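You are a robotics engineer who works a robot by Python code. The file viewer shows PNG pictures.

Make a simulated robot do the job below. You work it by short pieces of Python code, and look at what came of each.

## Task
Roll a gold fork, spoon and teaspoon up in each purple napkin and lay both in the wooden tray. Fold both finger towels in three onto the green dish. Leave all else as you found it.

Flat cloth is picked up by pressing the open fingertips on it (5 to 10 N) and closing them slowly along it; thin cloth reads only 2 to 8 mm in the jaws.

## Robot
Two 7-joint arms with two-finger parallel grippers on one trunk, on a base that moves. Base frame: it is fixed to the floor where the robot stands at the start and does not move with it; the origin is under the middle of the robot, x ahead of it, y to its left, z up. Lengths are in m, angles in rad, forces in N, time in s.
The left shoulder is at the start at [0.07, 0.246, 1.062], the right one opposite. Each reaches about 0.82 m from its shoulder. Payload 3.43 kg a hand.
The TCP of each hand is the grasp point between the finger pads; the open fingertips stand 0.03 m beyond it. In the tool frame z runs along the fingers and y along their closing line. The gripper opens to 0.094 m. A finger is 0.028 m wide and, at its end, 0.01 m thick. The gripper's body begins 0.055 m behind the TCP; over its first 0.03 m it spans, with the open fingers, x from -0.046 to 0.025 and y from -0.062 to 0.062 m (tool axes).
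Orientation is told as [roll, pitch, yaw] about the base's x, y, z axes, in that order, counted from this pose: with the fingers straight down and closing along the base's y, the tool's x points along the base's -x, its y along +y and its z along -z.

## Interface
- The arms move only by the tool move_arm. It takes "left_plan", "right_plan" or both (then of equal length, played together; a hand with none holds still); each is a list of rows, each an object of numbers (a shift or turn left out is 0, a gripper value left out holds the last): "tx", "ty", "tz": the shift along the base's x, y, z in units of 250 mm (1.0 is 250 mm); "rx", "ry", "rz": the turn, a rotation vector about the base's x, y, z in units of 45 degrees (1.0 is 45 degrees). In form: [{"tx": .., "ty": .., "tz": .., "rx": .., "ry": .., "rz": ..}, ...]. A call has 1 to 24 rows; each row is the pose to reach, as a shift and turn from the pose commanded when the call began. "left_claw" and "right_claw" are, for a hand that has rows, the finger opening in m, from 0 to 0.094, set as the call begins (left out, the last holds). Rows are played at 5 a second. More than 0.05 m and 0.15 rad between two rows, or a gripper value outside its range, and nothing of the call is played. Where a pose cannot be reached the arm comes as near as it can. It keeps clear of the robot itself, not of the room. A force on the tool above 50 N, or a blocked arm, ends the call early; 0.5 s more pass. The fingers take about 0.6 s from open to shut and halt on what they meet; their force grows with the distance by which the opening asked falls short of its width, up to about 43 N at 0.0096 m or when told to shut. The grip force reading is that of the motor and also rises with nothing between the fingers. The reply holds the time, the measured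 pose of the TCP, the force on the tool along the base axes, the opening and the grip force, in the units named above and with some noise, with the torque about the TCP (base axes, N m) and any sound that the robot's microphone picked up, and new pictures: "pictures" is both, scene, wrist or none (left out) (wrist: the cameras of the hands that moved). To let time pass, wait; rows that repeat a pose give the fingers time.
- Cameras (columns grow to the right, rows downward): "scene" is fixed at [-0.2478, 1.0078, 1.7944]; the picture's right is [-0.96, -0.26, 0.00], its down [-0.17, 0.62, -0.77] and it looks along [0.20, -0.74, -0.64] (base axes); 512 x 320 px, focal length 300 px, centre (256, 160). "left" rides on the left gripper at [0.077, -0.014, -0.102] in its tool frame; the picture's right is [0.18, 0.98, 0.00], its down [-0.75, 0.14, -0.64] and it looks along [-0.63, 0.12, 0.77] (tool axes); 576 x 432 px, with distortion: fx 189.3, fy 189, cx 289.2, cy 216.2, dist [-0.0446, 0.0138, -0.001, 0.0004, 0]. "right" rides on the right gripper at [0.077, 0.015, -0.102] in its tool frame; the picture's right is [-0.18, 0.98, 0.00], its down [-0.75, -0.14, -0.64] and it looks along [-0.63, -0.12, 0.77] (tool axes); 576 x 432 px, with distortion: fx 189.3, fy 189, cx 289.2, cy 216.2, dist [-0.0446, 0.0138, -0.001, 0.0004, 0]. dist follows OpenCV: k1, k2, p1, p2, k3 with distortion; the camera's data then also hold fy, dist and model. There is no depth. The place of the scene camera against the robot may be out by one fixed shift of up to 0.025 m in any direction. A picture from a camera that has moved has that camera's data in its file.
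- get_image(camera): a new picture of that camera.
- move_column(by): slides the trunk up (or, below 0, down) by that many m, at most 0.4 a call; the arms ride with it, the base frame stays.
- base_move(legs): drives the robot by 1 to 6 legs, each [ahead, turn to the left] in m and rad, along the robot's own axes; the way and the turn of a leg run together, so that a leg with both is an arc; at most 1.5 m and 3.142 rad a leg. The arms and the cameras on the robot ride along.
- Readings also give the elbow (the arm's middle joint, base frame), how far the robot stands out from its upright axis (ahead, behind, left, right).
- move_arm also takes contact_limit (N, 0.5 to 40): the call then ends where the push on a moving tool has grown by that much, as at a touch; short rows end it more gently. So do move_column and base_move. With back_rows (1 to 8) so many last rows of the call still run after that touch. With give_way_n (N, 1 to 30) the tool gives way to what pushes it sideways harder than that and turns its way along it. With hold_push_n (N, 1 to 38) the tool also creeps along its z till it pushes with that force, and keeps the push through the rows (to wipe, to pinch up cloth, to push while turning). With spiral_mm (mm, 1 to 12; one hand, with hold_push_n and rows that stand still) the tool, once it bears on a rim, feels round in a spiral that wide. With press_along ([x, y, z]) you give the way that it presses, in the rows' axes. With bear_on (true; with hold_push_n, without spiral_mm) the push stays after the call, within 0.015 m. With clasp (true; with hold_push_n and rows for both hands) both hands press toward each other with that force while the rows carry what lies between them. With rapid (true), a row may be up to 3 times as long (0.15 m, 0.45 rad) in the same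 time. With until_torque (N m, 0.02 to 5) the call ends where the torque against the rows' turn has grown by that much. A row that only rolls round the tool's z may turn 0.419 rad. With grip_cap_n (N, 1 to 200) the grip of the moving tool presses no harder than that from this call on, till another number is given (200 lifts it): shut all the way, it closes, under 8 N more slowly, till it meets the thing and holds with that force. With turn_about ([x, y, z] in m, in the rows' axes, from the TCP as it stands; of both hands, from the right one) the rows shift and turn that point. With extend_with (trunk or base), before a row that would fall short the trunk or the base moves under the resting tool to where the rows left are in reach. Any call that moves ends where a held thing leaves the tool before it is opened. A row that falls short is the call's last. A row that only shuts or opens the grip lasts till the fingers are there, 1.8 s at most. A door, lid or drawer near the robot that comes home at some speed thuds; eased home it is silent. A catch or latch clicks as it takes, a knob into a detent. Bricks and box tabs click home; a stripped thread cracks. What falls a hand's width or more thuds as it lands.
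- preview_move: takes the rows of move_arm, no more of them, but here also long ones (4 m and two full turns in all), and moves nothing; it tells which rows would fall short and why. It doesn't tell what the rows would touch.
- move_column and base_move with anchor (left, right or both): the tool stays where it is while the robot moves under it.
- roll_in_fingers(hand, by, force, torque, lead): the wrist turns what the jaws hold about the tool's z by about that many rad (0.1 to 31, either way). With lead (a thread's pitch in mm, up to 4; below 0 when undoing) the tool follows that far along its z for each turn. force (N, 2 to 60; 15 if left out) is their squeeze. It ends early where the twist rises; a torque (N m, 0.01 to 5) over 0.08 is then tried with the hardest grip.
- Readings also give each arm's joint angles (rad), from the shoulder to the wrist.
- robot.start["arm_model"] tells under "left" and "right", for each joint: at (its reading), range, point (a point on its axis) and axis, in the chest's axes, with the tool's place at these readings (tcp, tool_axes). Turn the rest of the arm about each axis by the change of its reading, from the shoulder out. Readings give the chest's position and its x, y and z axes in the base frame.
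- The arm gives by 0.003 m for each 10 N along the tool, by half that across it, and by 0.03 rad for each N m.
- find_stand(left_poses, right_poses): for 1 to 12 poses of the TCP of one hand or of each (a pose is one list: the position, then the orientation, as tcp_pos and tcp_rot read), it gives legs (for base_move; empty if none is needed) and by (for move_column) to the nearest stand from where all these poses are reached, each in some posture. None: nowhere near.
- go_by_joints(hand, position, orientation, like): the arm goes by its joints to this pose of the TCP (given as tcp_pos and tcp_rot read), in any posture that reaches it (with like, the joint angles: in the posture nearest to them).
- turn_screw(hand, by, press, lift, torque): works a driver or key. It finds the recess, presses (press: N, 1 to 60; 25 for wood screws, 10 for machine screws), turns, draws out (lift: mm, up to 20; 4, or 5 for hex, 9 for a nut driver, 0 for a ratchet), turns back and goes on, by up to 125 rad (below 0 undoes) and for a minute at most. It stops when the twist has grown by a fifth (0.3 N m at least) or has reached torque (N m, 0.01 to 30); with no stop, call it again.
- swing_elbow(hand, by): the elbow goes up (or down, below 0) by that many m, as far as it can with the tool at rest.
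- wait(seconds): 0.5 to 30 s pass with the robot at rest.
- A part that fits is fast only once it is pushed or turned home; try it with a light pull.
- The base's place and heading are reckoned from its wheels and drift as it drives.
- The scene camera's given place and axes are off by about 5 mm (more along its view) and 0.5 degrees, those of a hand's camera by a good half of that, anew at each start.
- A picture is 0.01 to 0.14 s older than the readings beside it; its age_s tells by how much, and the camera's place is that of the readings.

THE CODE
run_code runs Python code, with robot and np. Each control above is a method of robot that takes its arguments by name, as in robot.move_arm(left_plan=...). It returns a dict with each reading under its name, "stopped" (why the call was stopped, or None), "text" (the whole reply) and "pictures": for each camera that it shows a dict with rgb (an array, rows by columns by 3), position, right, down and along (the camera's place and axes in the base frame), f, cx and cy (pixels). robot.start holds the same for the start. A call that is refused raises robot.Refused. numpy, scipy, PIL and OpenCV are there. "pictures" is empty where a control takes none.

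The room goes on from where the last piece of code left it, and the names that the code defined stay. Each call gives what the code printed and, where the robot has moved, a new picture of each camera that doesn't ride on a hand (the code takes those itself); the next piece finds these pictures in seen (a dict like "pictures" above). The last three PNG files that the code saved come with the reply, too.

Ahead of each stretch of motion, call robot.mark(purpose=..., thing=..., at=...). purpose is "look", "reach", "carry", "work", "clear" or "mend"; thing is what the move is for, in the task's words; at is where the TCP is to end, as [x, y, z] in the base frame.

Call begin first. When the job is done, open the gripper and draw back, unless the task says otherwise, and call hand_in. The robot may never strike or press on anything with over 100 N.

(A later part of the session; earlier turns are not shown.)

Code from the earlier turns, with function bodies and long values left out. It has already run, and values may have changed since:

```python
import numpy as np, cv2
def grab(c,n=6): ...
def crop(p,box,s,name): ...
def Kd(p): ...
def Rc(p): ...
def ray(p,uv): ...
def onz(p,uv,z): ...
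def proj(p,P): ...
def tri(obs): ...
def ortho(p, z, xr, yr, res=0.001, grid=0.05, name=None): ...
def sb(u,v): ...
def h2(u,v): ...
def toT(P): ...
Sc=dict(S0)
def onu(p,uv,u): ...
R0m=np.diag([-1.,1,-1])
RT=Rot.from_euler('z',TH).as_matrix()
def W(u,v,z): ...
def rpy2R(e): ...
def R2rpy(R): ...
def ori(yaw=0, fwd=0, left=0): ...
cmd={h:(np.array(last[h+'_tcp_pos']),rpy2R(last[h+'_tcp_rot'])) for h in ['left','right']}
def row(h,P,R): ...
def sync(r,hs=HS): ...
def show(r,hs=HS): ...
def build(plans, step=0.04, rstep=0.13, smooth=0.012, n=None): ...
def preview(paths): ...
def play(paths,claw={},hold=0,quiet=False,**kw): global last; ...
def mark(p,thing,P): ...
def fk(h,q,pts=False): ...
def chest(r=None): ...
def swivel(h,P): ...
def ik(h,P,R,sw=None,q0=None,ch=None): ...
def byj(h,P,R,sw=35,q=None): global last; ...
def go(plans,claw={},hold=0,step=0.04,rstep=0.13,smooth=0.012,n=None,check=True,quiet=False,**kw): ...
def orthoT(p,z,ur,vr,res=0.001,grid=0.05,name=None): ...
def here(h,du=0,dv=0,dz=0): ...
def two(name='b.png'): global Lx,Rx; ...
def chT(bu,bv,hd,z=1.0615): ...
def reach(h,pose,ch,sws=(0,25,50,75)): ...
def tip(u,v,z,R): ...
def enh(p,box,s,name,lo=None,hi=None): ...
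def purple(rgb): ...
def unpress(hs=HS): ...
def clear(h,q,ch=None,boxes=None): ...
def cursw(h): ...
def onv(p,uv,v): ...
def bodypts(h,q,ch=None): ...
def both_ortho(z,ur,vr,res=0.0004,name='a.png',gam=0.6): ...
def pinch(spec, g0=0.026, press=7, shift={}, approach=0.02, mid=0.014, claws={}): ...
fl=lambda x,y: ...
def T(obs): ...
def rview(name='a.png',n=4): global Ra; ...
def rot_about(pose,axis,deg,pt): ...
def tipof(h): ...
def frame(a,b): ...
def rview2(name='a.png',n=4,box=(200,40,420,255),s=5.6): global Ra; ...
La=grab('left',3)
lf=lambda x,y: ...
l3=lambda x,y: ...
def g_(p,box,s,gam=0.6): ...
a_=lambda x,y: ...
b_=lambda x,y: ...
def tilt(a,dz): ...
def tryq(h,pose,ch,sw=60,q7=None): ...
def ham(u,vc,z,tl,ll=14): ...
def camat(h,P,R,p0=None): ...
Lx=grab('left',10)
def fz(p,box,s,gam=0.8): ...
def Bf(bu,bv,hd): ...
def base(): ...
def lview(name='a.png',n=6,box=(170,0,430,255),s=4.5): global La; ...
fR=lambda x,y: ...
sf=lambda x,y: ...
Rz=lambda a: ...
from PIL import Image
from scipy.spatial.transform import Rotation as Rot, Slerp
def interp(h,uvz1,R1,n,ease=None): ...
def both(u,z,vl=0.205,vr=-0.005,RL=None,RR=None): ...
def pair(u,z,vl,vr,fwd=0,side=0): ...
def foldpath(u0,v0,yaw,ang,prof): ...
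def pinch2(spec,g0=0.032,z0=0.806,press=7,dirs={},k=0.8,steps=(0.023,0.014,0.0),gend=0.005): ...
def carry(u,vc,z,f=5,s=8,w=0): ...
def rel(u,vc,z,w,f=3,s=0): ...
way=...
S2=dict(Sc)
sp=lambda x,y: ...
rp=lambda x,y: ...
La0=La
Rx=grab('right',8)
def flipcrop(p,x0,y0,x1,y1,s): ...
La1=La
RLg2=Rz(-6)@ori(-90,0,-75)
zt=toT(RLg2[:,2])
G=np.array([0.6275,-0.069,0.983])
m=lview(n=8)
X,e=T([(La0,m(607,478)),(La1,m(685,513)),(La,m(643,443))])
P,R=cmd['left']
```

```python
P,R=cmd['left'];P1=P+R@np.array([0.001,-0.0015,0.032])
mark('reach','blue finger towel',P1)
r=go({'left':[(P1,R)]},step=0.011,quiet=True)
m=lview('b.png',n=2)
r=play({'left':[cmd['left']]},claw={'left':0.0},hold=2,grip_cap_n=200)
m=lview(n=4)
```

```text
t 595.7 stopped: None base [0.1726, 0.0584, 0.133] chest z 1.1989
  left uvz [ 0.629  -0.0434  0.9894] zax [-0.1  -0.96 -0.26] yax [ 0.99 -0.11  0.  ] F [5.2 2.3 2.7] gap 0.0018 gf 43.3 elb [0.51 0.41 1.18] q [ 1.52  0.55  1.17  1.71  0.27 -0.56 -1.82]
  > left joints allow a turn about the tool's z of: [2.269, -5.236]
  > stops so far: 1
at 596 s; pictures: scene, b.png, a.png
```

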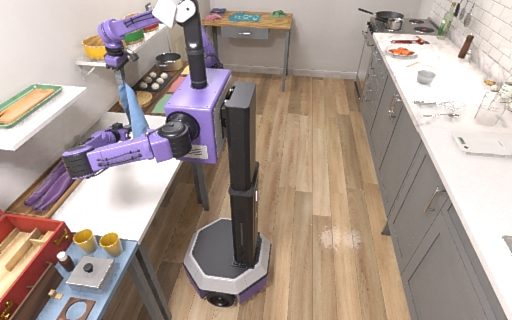

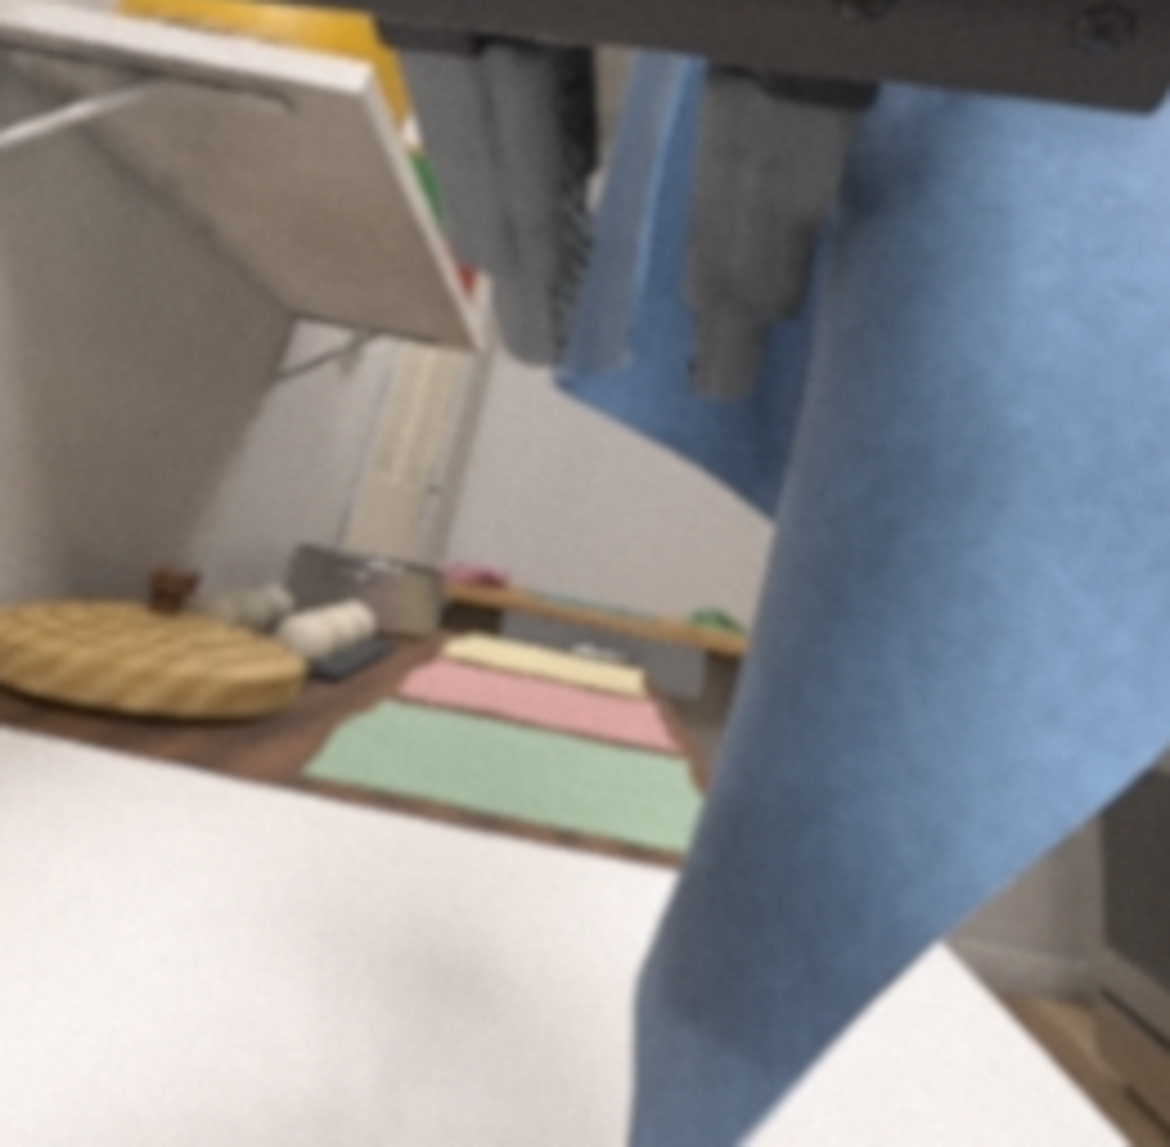

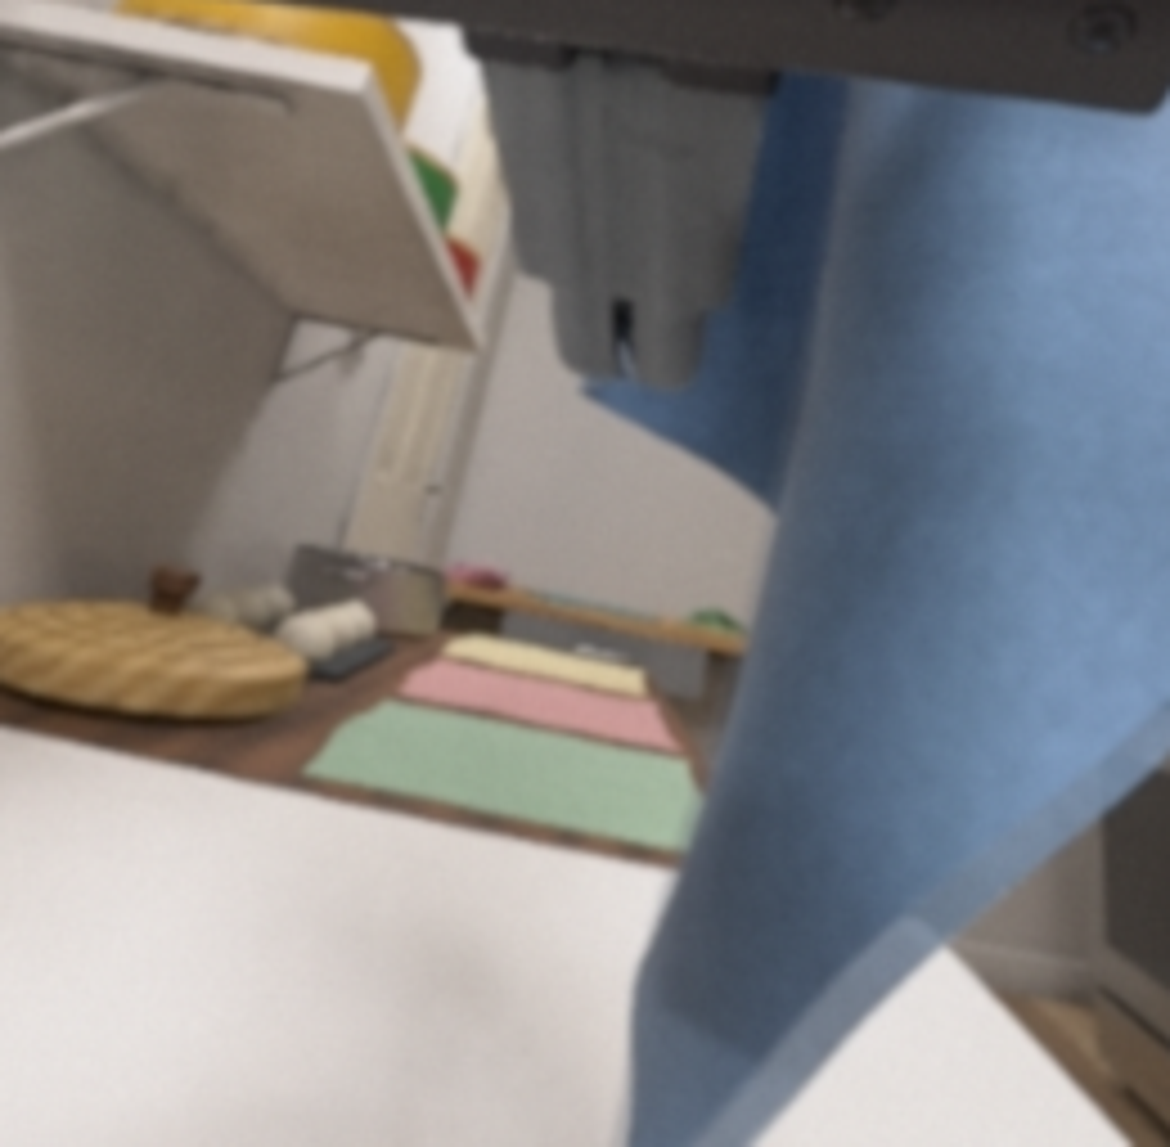

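```python
RLs=ori(-90,0,-3); RRs=ori(90,0,35)
vl,vr=0.224,0.006
pl=interp('left',(0.51,vl,1.09),RLs,12); pr=interp('right',(0.51,vr,1.09),RRs,12)
print(preview(build({'left':pl,'right':pr})))
print([round(float(np.linalg.norm((a[0]+0.03*a[1][:,2])-(b[0]+0.03*b[1][:,2]))),3) for a,b in zip(pl,pr)])
mark('carry','blue finger towel',pl[-1][0])
r=go({'left':pl,'right':pr},hold=2)
import time
S2=dict(Sc);S2['rgb']=grab('scene',8)['rgb'];crop(S2,(100,125,170,200),13,'s.png')
two()
```

```text
every row is in reach
[0.211, 0.193, 0.178, 0.166, 0.158, 0.154, 0.155, 0.161, 0.17, 0.184, 0.2, 0.218]
t 599.8 stopped: None base [0.1726, 0.0584, 0.133] chest z 1.1989
  left uvz [0.5099 0.2256 1.1212] zax [-0.   -0.05 -1.  ] yax [ 1. -0. -0.] F [-0.3  0.2  0.3] gap 0.0018 gf 42.9 elb [0.31 0.49 1.39] q [ 2.96  0.85  0.56  2.38 -0.41 -1.45 -0.2 ]
  right uvz [ 0.5101 -0.011   1.1149] zax [-0.    0.58 -0.82] yax [-1.  0.  0.] F [-0.3 -0.4 -0.2] gap 0.0014 gf 43.2 elb [ 0.41 -0.44  1.28] q [ 2.06  1.02  1.35  2.4  -0.8  -1.08  0.02]
  > left joints allow a turn about the tool's z of: [3.316, -3.142]
  > right joints allow a turn about the tool's z of: [4.014, -3.491]
  > stops so far: 1
at 600 s; pictures: scene, s.png, b.png
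```

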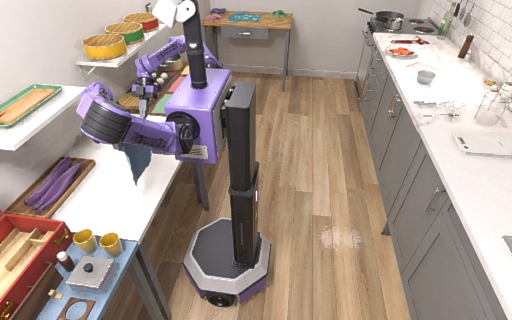

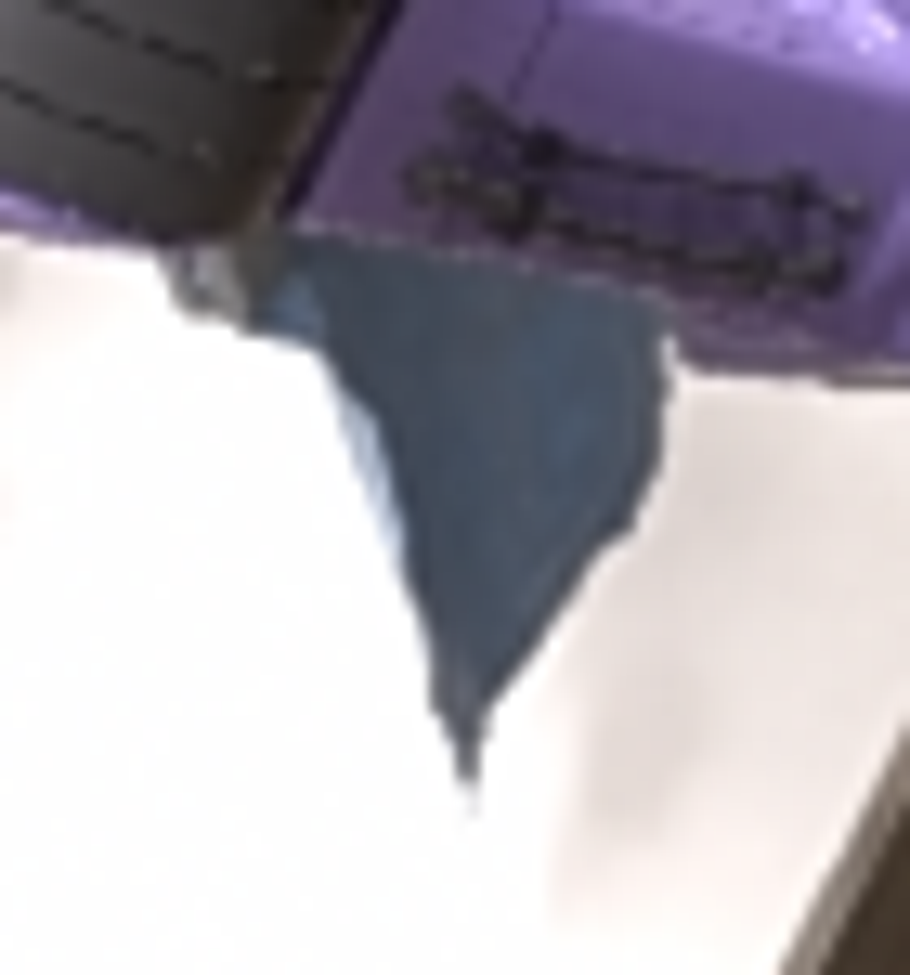

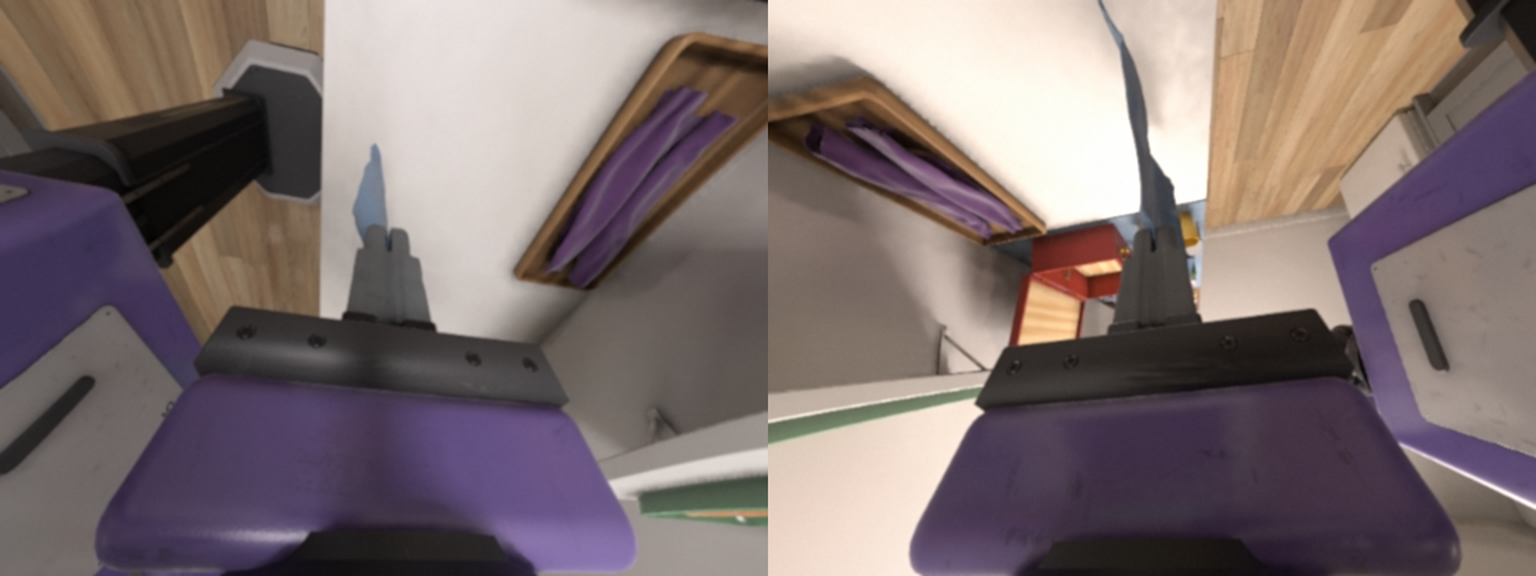

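```python
X,e=T([(Lx,(375/1.3333-.5,143/1.3333-.5)),(S2,(100+470/13-.5,125+805/13-.5))]);print(X,e)
Lh=1.09-X[2];print('hang',Lh)
assert 0.21<Lh<0.255
zt0=0.80+Lh
way=[(0.495,zt0+0.035),(0.492,zt0+0.010),(0.525,zt0-0.010),(0.57,zt0-0.045),(0.672,0.887)]
pl=[tip(u,vl,z,RLs) for u,z in way];pr=[tip(u,vr,z,RRs) for u,z in way]
mark('work','blue finger towel',pl[-1][0])
r=go({'left':pl,'right':pr},step=0.025,hold=1)
two(); both_ortho(0.802,(0.44,0.76),(-0.10,0.30))
```

```text
[0.4886 0.2307 0.8935] [0.0059 0.0059]
hang 0.19651335650073043
Traceback (most recent call last):
  File "code213", line 3, in <module>
    assert 0.21<Lh<0.255
           ^^^^^^^^^^^^^
AssertionError
at 600 s; pictures: none, as the robot has not moved
```

```python
two();S2=dict(Sc);S2['rgb']=grab('scene',12)['rgb'];crop(S2,(110,135,165,200),16,'s.png')
Image.fromarray(np.hstack([g_(Lx,(240,70,340,190),7,0.8),g_(Rx,(220,0,320,120),7,0.8)])).save('a.png')
for z in (0.84,0.86,0.88,0.90): print(z,toT(onz(Lx,(375/1.3333-.5,143/1.3333-.5),z)),toT(onz(S2,(100+470/13-.5,125+805/13-.5),z)))
```

```text
0.84 [0.4921 0.2232 0.84  ] [0.5229 0.177  0.84  ]
0.86 [0.4923 0.2276 0.86  ] [0.5089 0.1952 0.86  ]
0.88 [0.4925 0.2321 0.88  ] [0.4948 0.2134 0.88  ]
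0.9 [0.4927 0.2366 0.9   ] [0.4807 0.2316 0.9   ]
at 600 s; pictures: b.png, s.png, a.png
```

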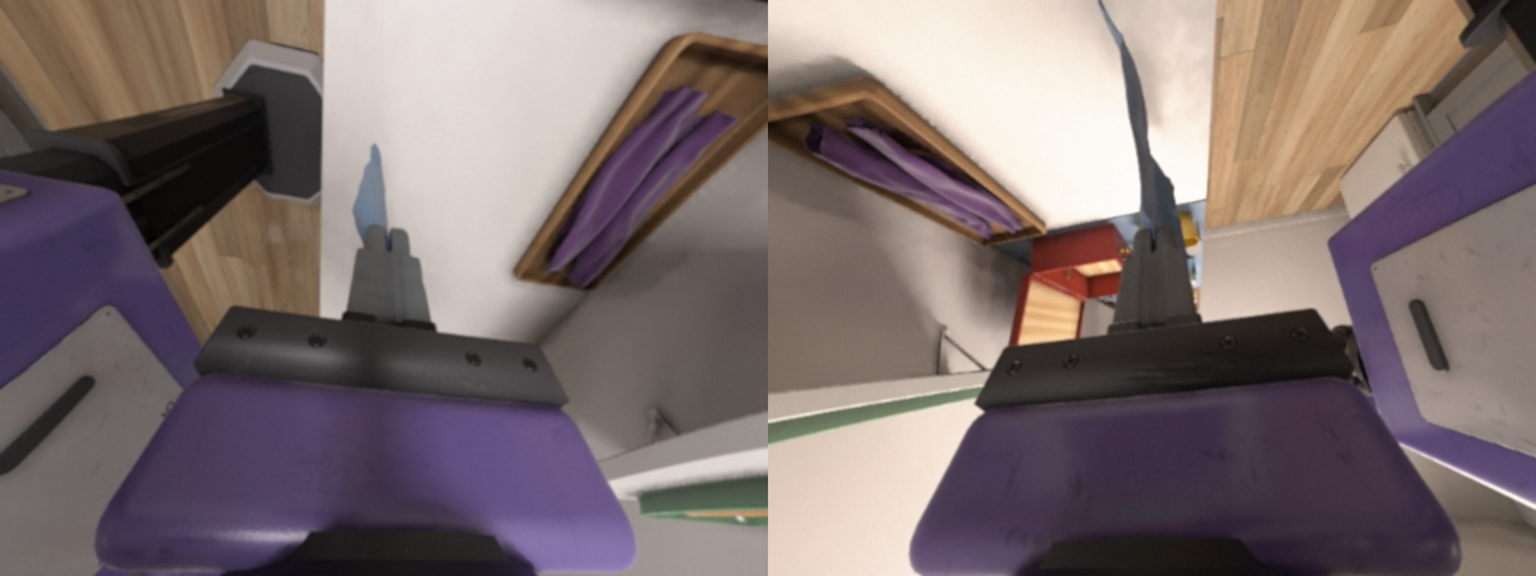

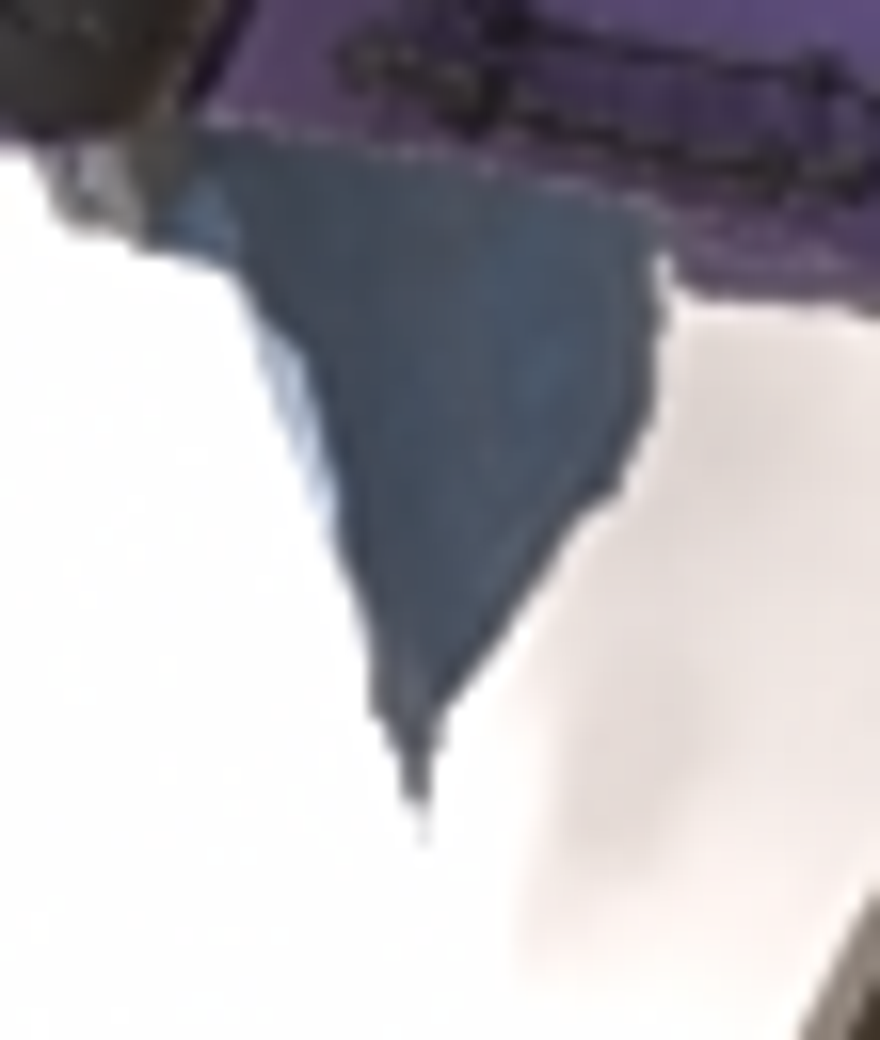

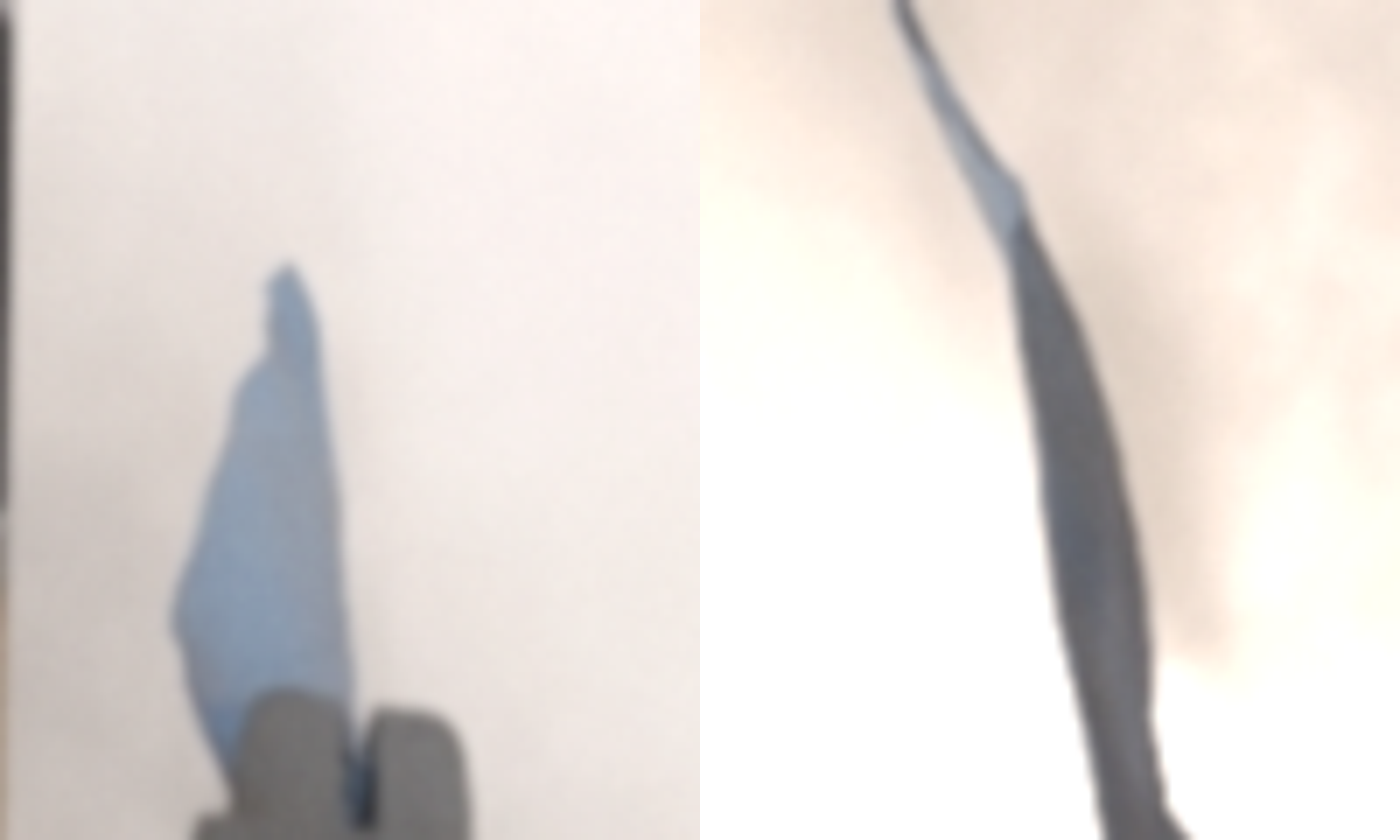

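```python
way=[(0.495,1.065),(0.492,1.040),(0.53,1.021),(0.575,0.987),(0.676,0.887)]
pl=[tip(u,vl,z,RLs) for u,z in way];pr=[tip(u,vr,z,RRs) for u,z in way]
mark('work','blue finger towel',pl[-1][0])
r=go({'left':pl,'right':pr},step=0.025,hold=1)
two(); both_ortho(0.802,(0.44,0.76),(-0.10,0.30))
```

```text
t 603.4 stopped: None base [0.1726, 0.0584, 0.133] chest z 1.2009
  left uvz [0.6757 0.2252 0.9177] zax [-0.   -0.05 -1.  ] yax [ 1. -0. -0.] F [0.3 0.2 0.8] gap 0.0018 gf 43.4 elb [0.48 0.43 1.29] q [ 2.04  0.61  0.71  1.77 -0.92 -1.08 -0.42]
  right uvz [ 0.6755 -0.0107  0.9122] zax [ 0.    0.57 -0.82] yax [-1. -0. -0.] F [-0.3 -0.2  0. ] gap 0.0014 gf 43.2 elb [ 0.49 -0.38  1.18] q [ 1.52  0.7   1.26  1.71 -0.99 -0.87 -0.56]
  > left joints allow a turn about the tool's z of: [2.793, -4.712]
  > right joints allow a turn about the tool's z of: [5.061, -2.618]
  > stops so far: 1
at 603 s; pictures: scene, b.png, a.png
```

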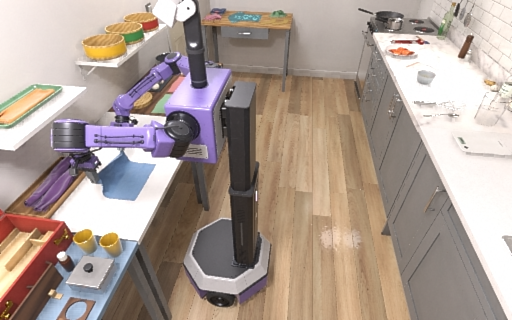

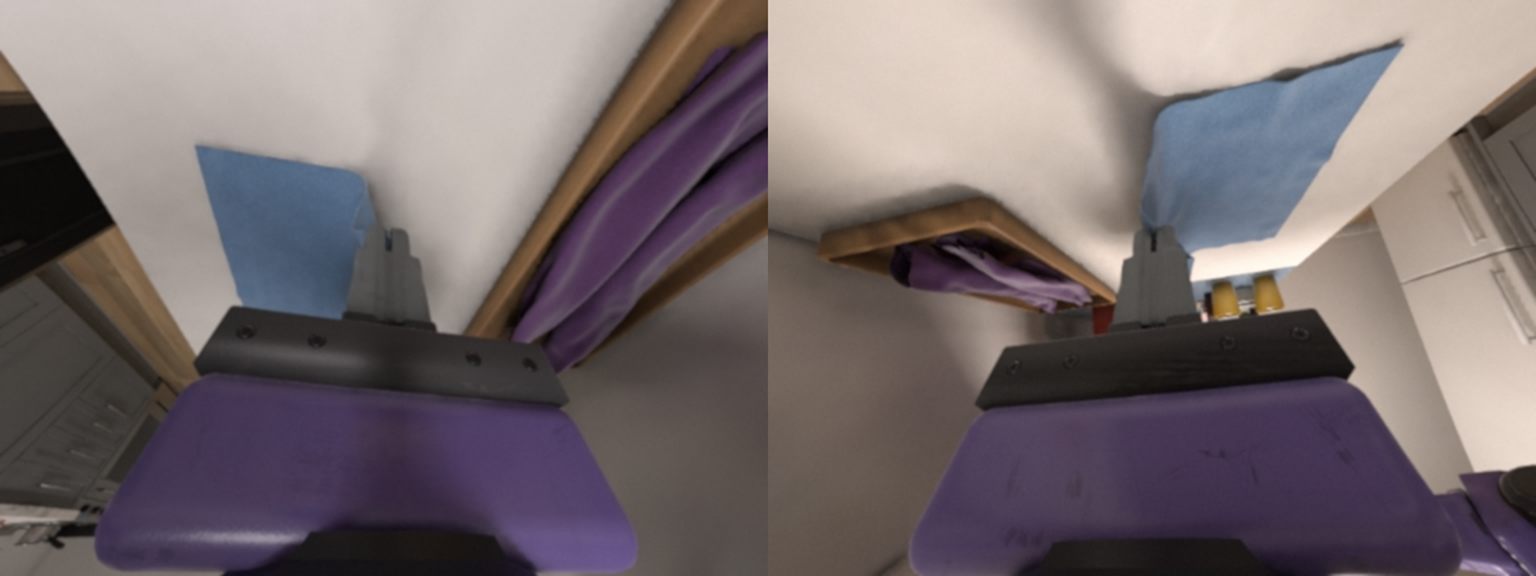

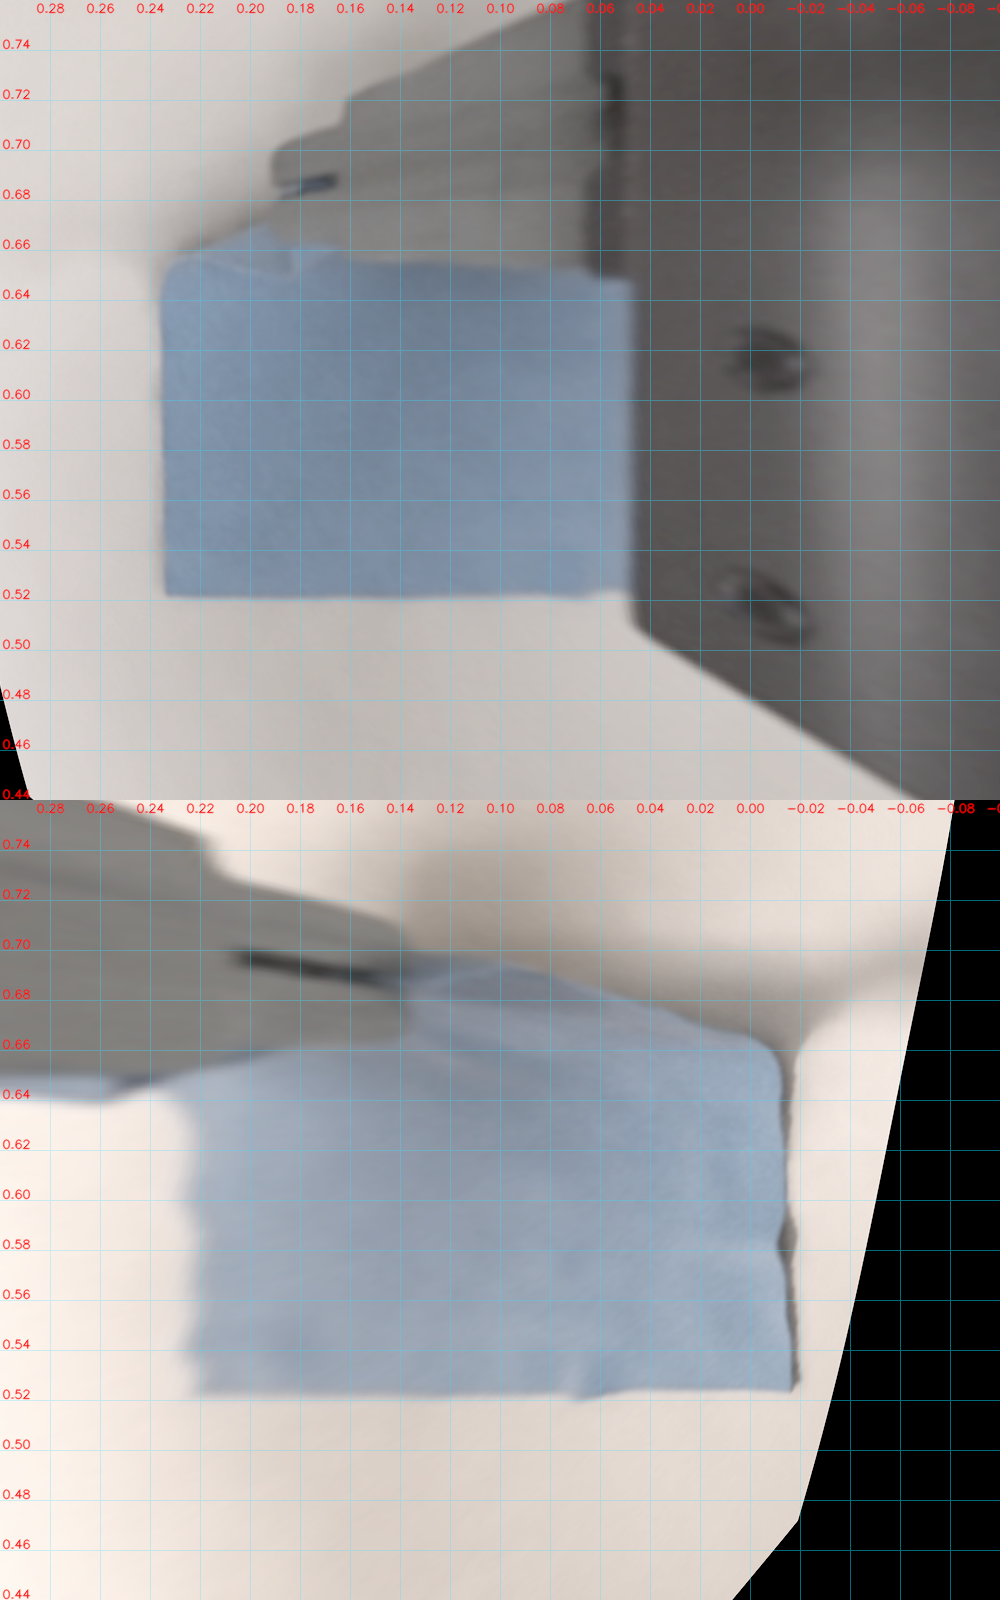

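```python
def sidefirst(yaw,f,s): return RT@Rot.from_euler('y',-f,degrees=True).as_matrix()@Rot.from_euler('x',s,degrees=True).as_matrix()@Rot.from_euler('z',yaw,degrees=True).as_matrix()@R0m
pl=[tip(u,0.223,z,ori(-90,f,-s)) for u,z,f,s in ((0.690,0.869,5,2),(0.671,0.854,12,0),(0.644,0.834,20,0),(0.627,0.814,25,0))]
pr=[tip(u,0.003,z,sidefirst(90,f,s)) for u,z,f,s in ((0.690,0.870,5,34),(0.671,0.856,12,32),(0.645,0.837,20,30),(0.629,0.819,25,28))]
ch=chest()
q,e,pp,s=ik('right',*pr[-1],sw=70);print(e,min((round(float(toT(p)[2]-rr),3),n) for p,rr,n in bodypts('right',q)))
mark('work','blue finger towel',pl[-1][0])
r=go({'left':pl,'right':pr},step=0.018,rstep=0.1,smooth=0.006,hold=1)
two(); both_ortho(0.804,(0.46,0.76),(-0.08,0.30))
```

```text
1.2561126220309266e-06 (0.851, 'body')
t 605.5 stopped: None base [0.1726, 0.0584, 0.133] chest z 1.1991
  left uvz [0.6139 0.2234 0.8424] zax [ 0.42 -0.   -0.91] yax [0.91 0.   0.42] F [ 0.3  0.5 -0.1] gap 0.0018 gf 42.6 elb [0.48 0.44 1.27] q [ 1.96  0.61  0.52  2.17 -2.17 -0.91  0.62]
  right uvz [ 0.6177 -0.0108  0.8437] zax [ 0.38  0.47 -0.8 ] yax [-0.9   0.   -0.43] F [-0.3 -1.3 -0.2] gap 0.0014 gf 43.0 elb [ 0.47 -0.39  1.15] q [ 1.39  0.77  1.12  2.05 -2.33 -0.74  0.28]
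  > left joints allow a turn about the tool's z of: [4.712, -2.793]
  > right joints allow a turn about the tool's z of: [3.491, -4.189]
  > stops so far: 1
at 606 s; pictures: scene, b.png, a.png
```

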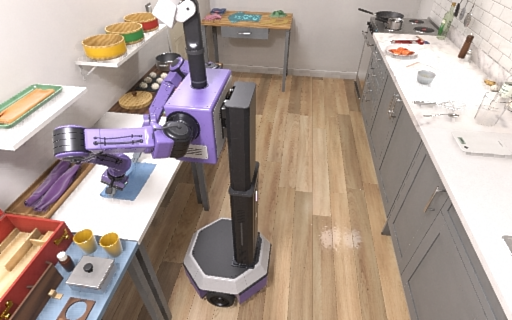

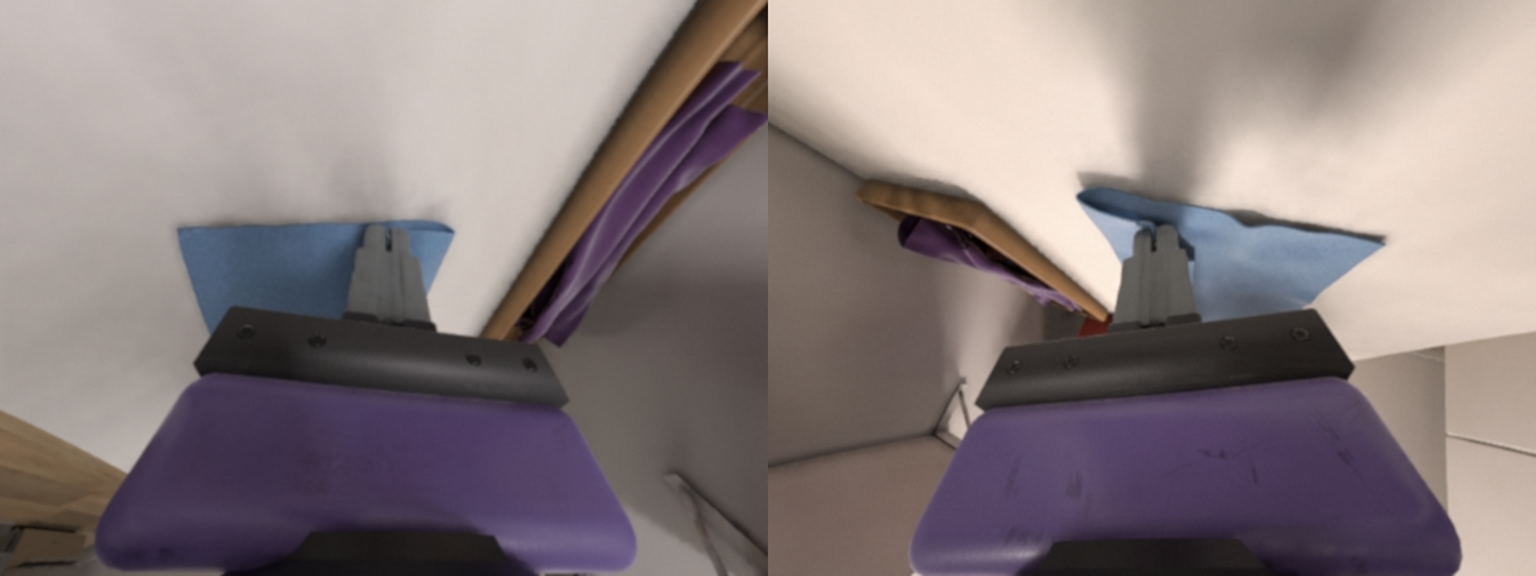

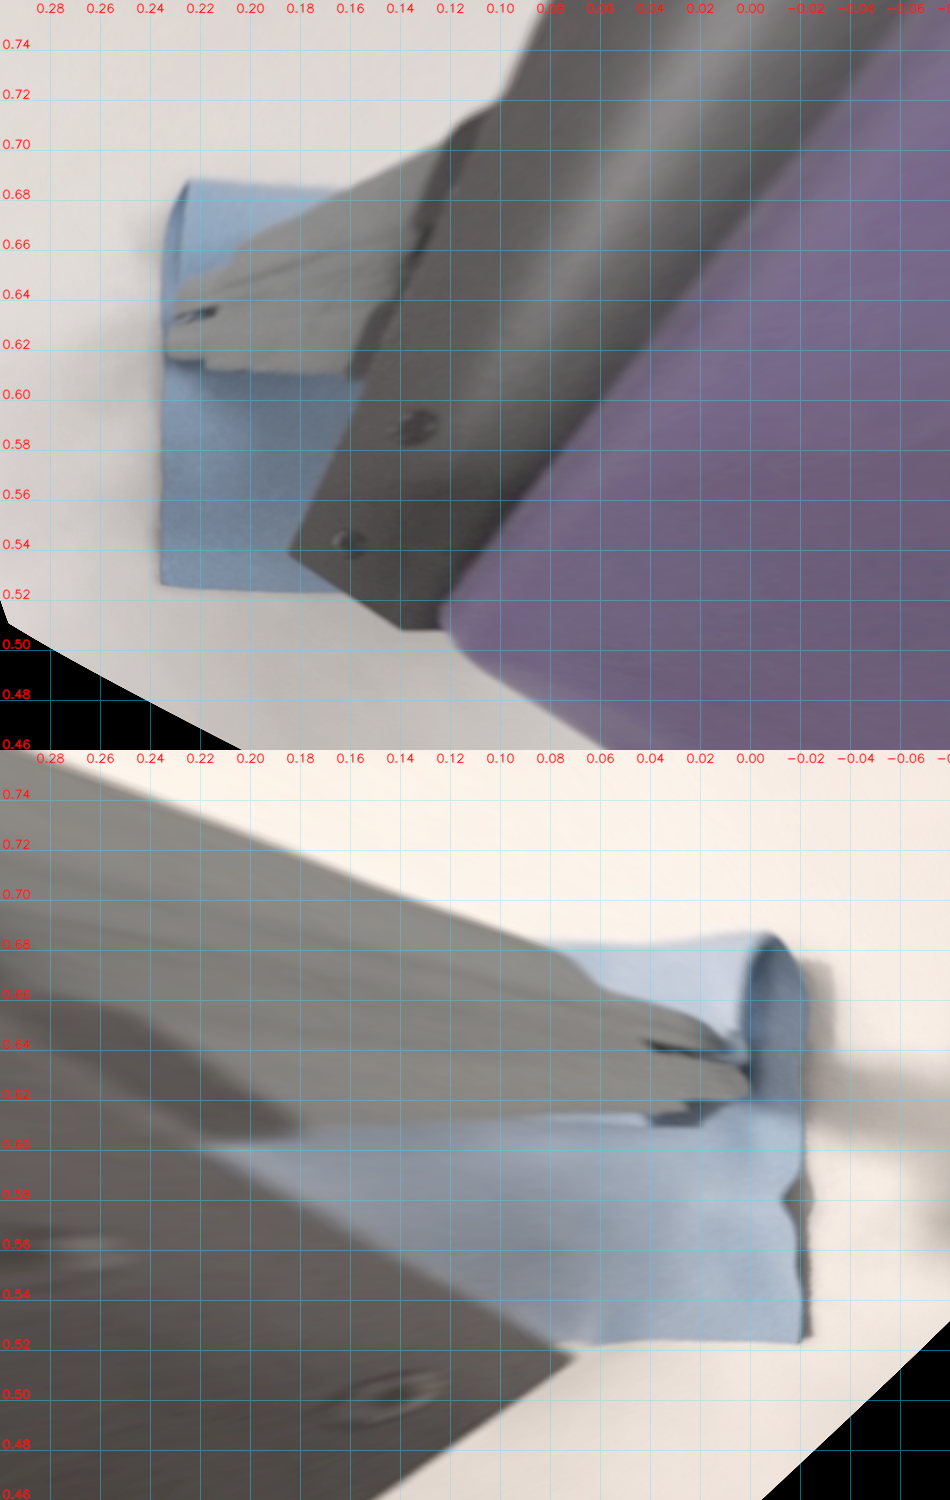

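```python
RLn=ori(-90.5,0,0);RRn=ori(89.5,0,0)
mark('clear','blue finger towel',tip(0.536,0.217,0.835,RLn)[0])
r=play({'left':[cmd['left']],'right':[cmd['right']]},claw={'left':0.028,'right':0.028},hold=1,quiet=True)
pl=[tip(0.601,0.222,0.811,ori(-90,15,0)),tip(0.578,0.220,0.813,ori(-90,8,0)),tip(0.553,0.218,0.83,ori(-90,2,0)),tip(0.536,0.217,0.835,RLn)]
pr=[tip(0.603,0.001,0.814,sidefirst(90,14,18)),tip(0.578,0.0,0.814,sidefirst(90,7,9)),tip(0.551,-0.001,0.83,sidefirst(90,2,2)),tip(0.534,-0.001,0.835,RRn)]
r=go({'left':pl,'right':pr},step=0.018,rstep=0.11,smooth=0.005,hold=1)
two(); both_ortho(0.803,(0.46,0.76),(-0.08,0.30))
```

```text
t 608.4 stopped: None base [0.1726, 0.0584, 0.133] chest z 1.1997
  left uvz [0.5361 0.2174 0.8665] zax [ 0.  0. -1.] yax [ 1.   -0.01  0.  ] F [-0.2  0.8  0.9] gap 0.0276 gf 0.1 elb [0.47 0.42 1.32] q [ 2.14  0.55  0.48  2.24 -1.4  -0.81  0.05]
  right uvz [ 0.5336 -0.0003  0.8656] zax [ 0. -0. -1.] yax [-1.    0.01 -0.  ] F [-1.1 -1.   2. ] gap 0.0283 gf 0.1 elb [ 0.53 -0.3   1.21] q [ 1.65  0.41  1.07  2.03 -1.36 -1.32  0.46]
  > left joints allow a turn about the tool's z of: [3.142, -5.061]
  > right joints allow a turn about the tool's z of: [2.618, -3.491]
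  > stops so far: 1
at 608 s; pictures: scene, b.png, a.png
```

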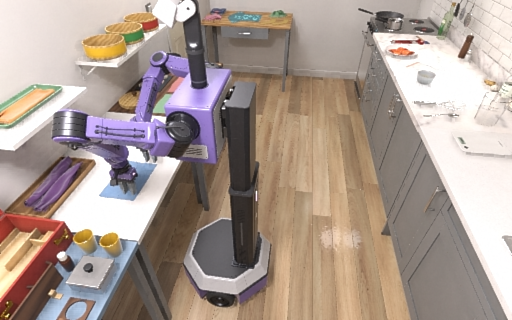

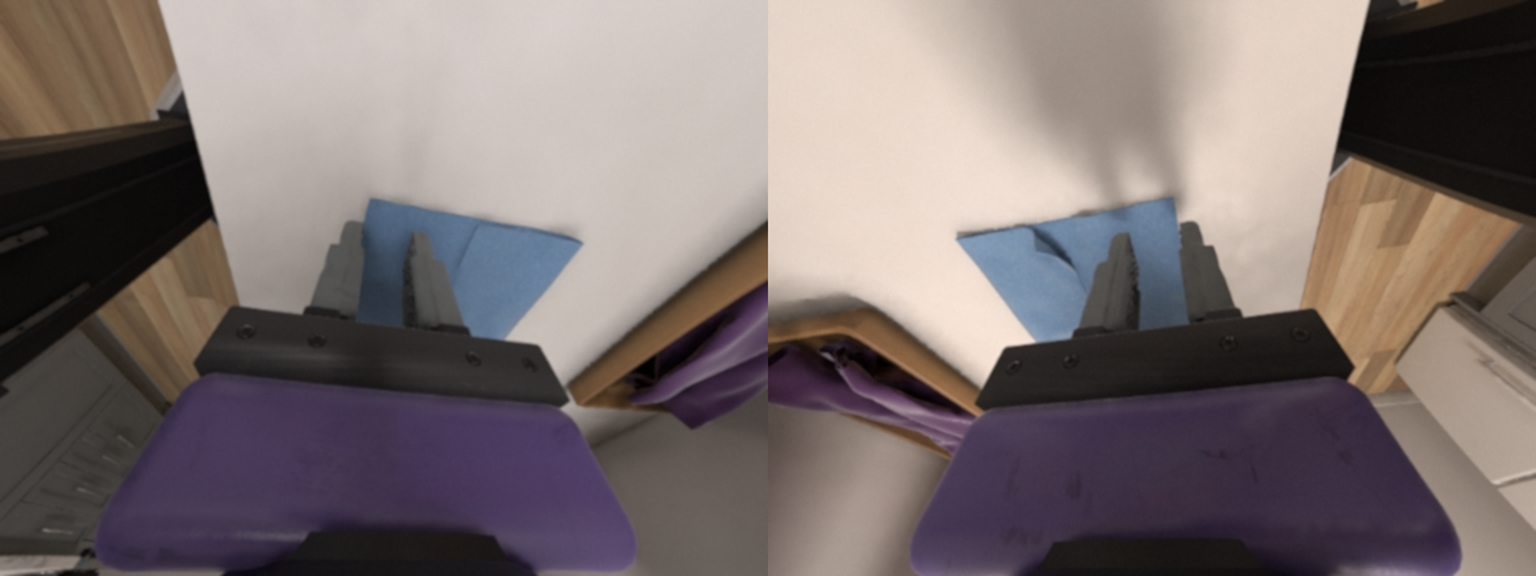

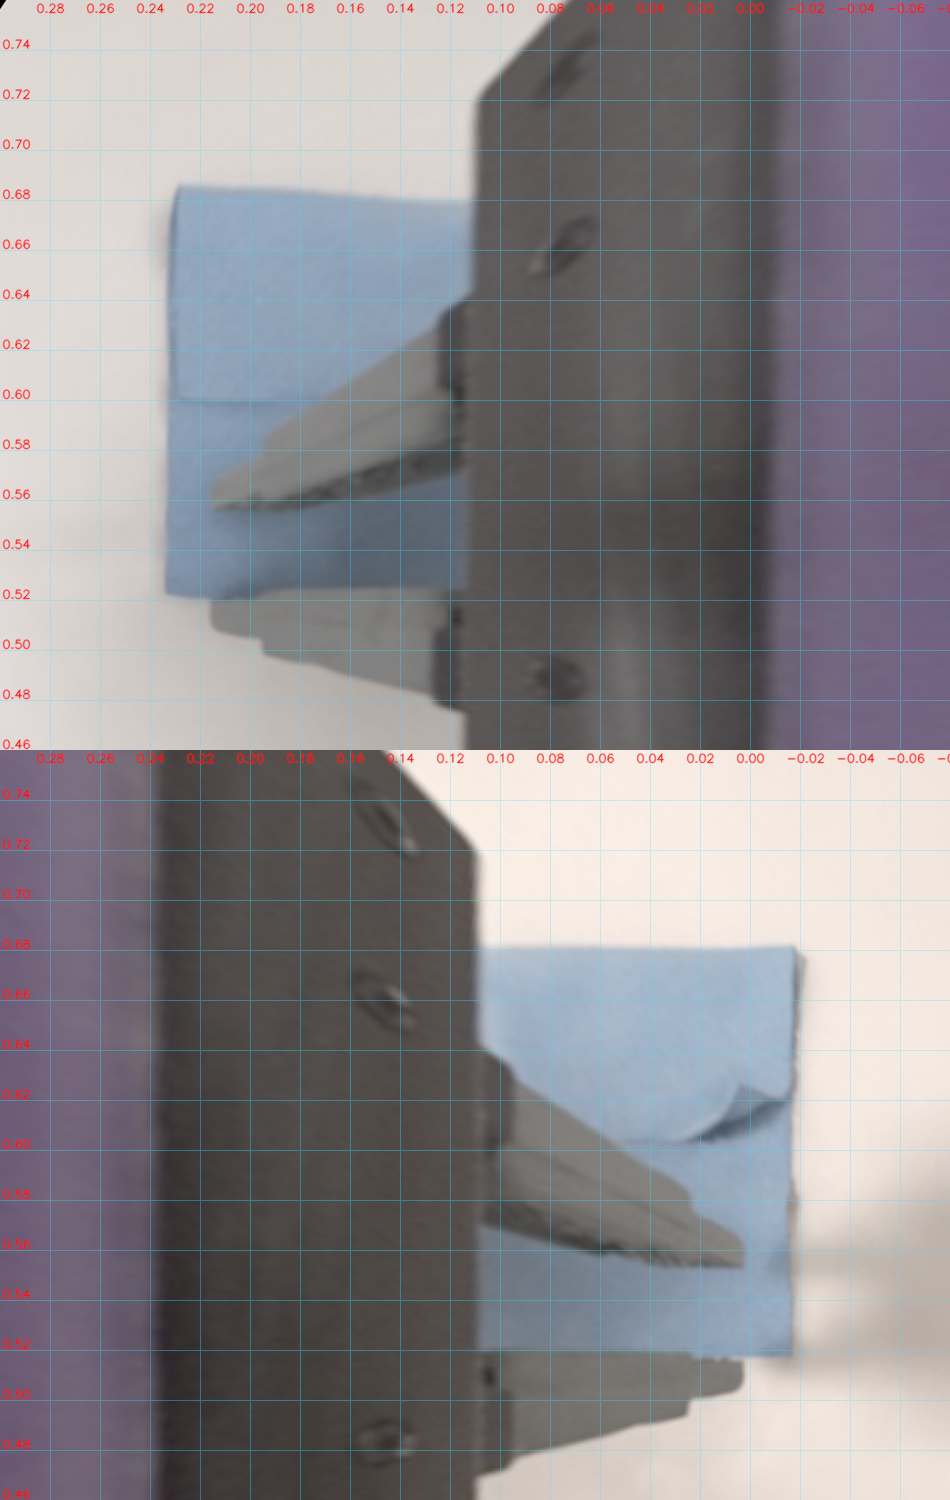

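```python
RLn=ori(-91,0,0);RRn=ori(89,0,0)
mark('reach','blue finger towel',tip(0.533,0.216,0.8028,RLn)[0])
r=pinch({'left':(0.533,0.216,RLn),'right':(0.5295,0.001,RRn)},g0=0.028,approach=0.008)
two(); both_ortho(0.803,(0.46,0.76),(-0.08,0.30))
```

```text
t 612.9 stopped: None base [0.1726, 0.0584, 0.133] chest z 1.1998
  left uvz [0.5331 0.2155 0.8312] zax [ 0.  0. -1.] yax [ 1.   -0.02  0.  ] F [0.9 1.2 5.9] gap 0.0021 gf 42.8 elb [0.49 0.41 1.29] q [ 2.03  0.49  0.46  2.18 -1.51 -0.74  0.11]
  right uvz [0.5293 0.0016 0.8314] zax [ 0.01  0.   -1.  ] yax [-1.    0.02 -0.  ] F [-0.5  0.8  5.8] gap 0.0021 gf 43.1 elb [ 0.53 -0.29  1.19] q [ 1.59  0.37  1.02  1.98 -1.45 -1.25  0.47]
  > left joints allow a turn about the tool's z of: [3.142, -5.411]
  > right joints allow a turn about the tool's z of: [3.142, -3.491]
  > stops so far: 1
at 613 s; pictures: scene, b.png, a.png
```

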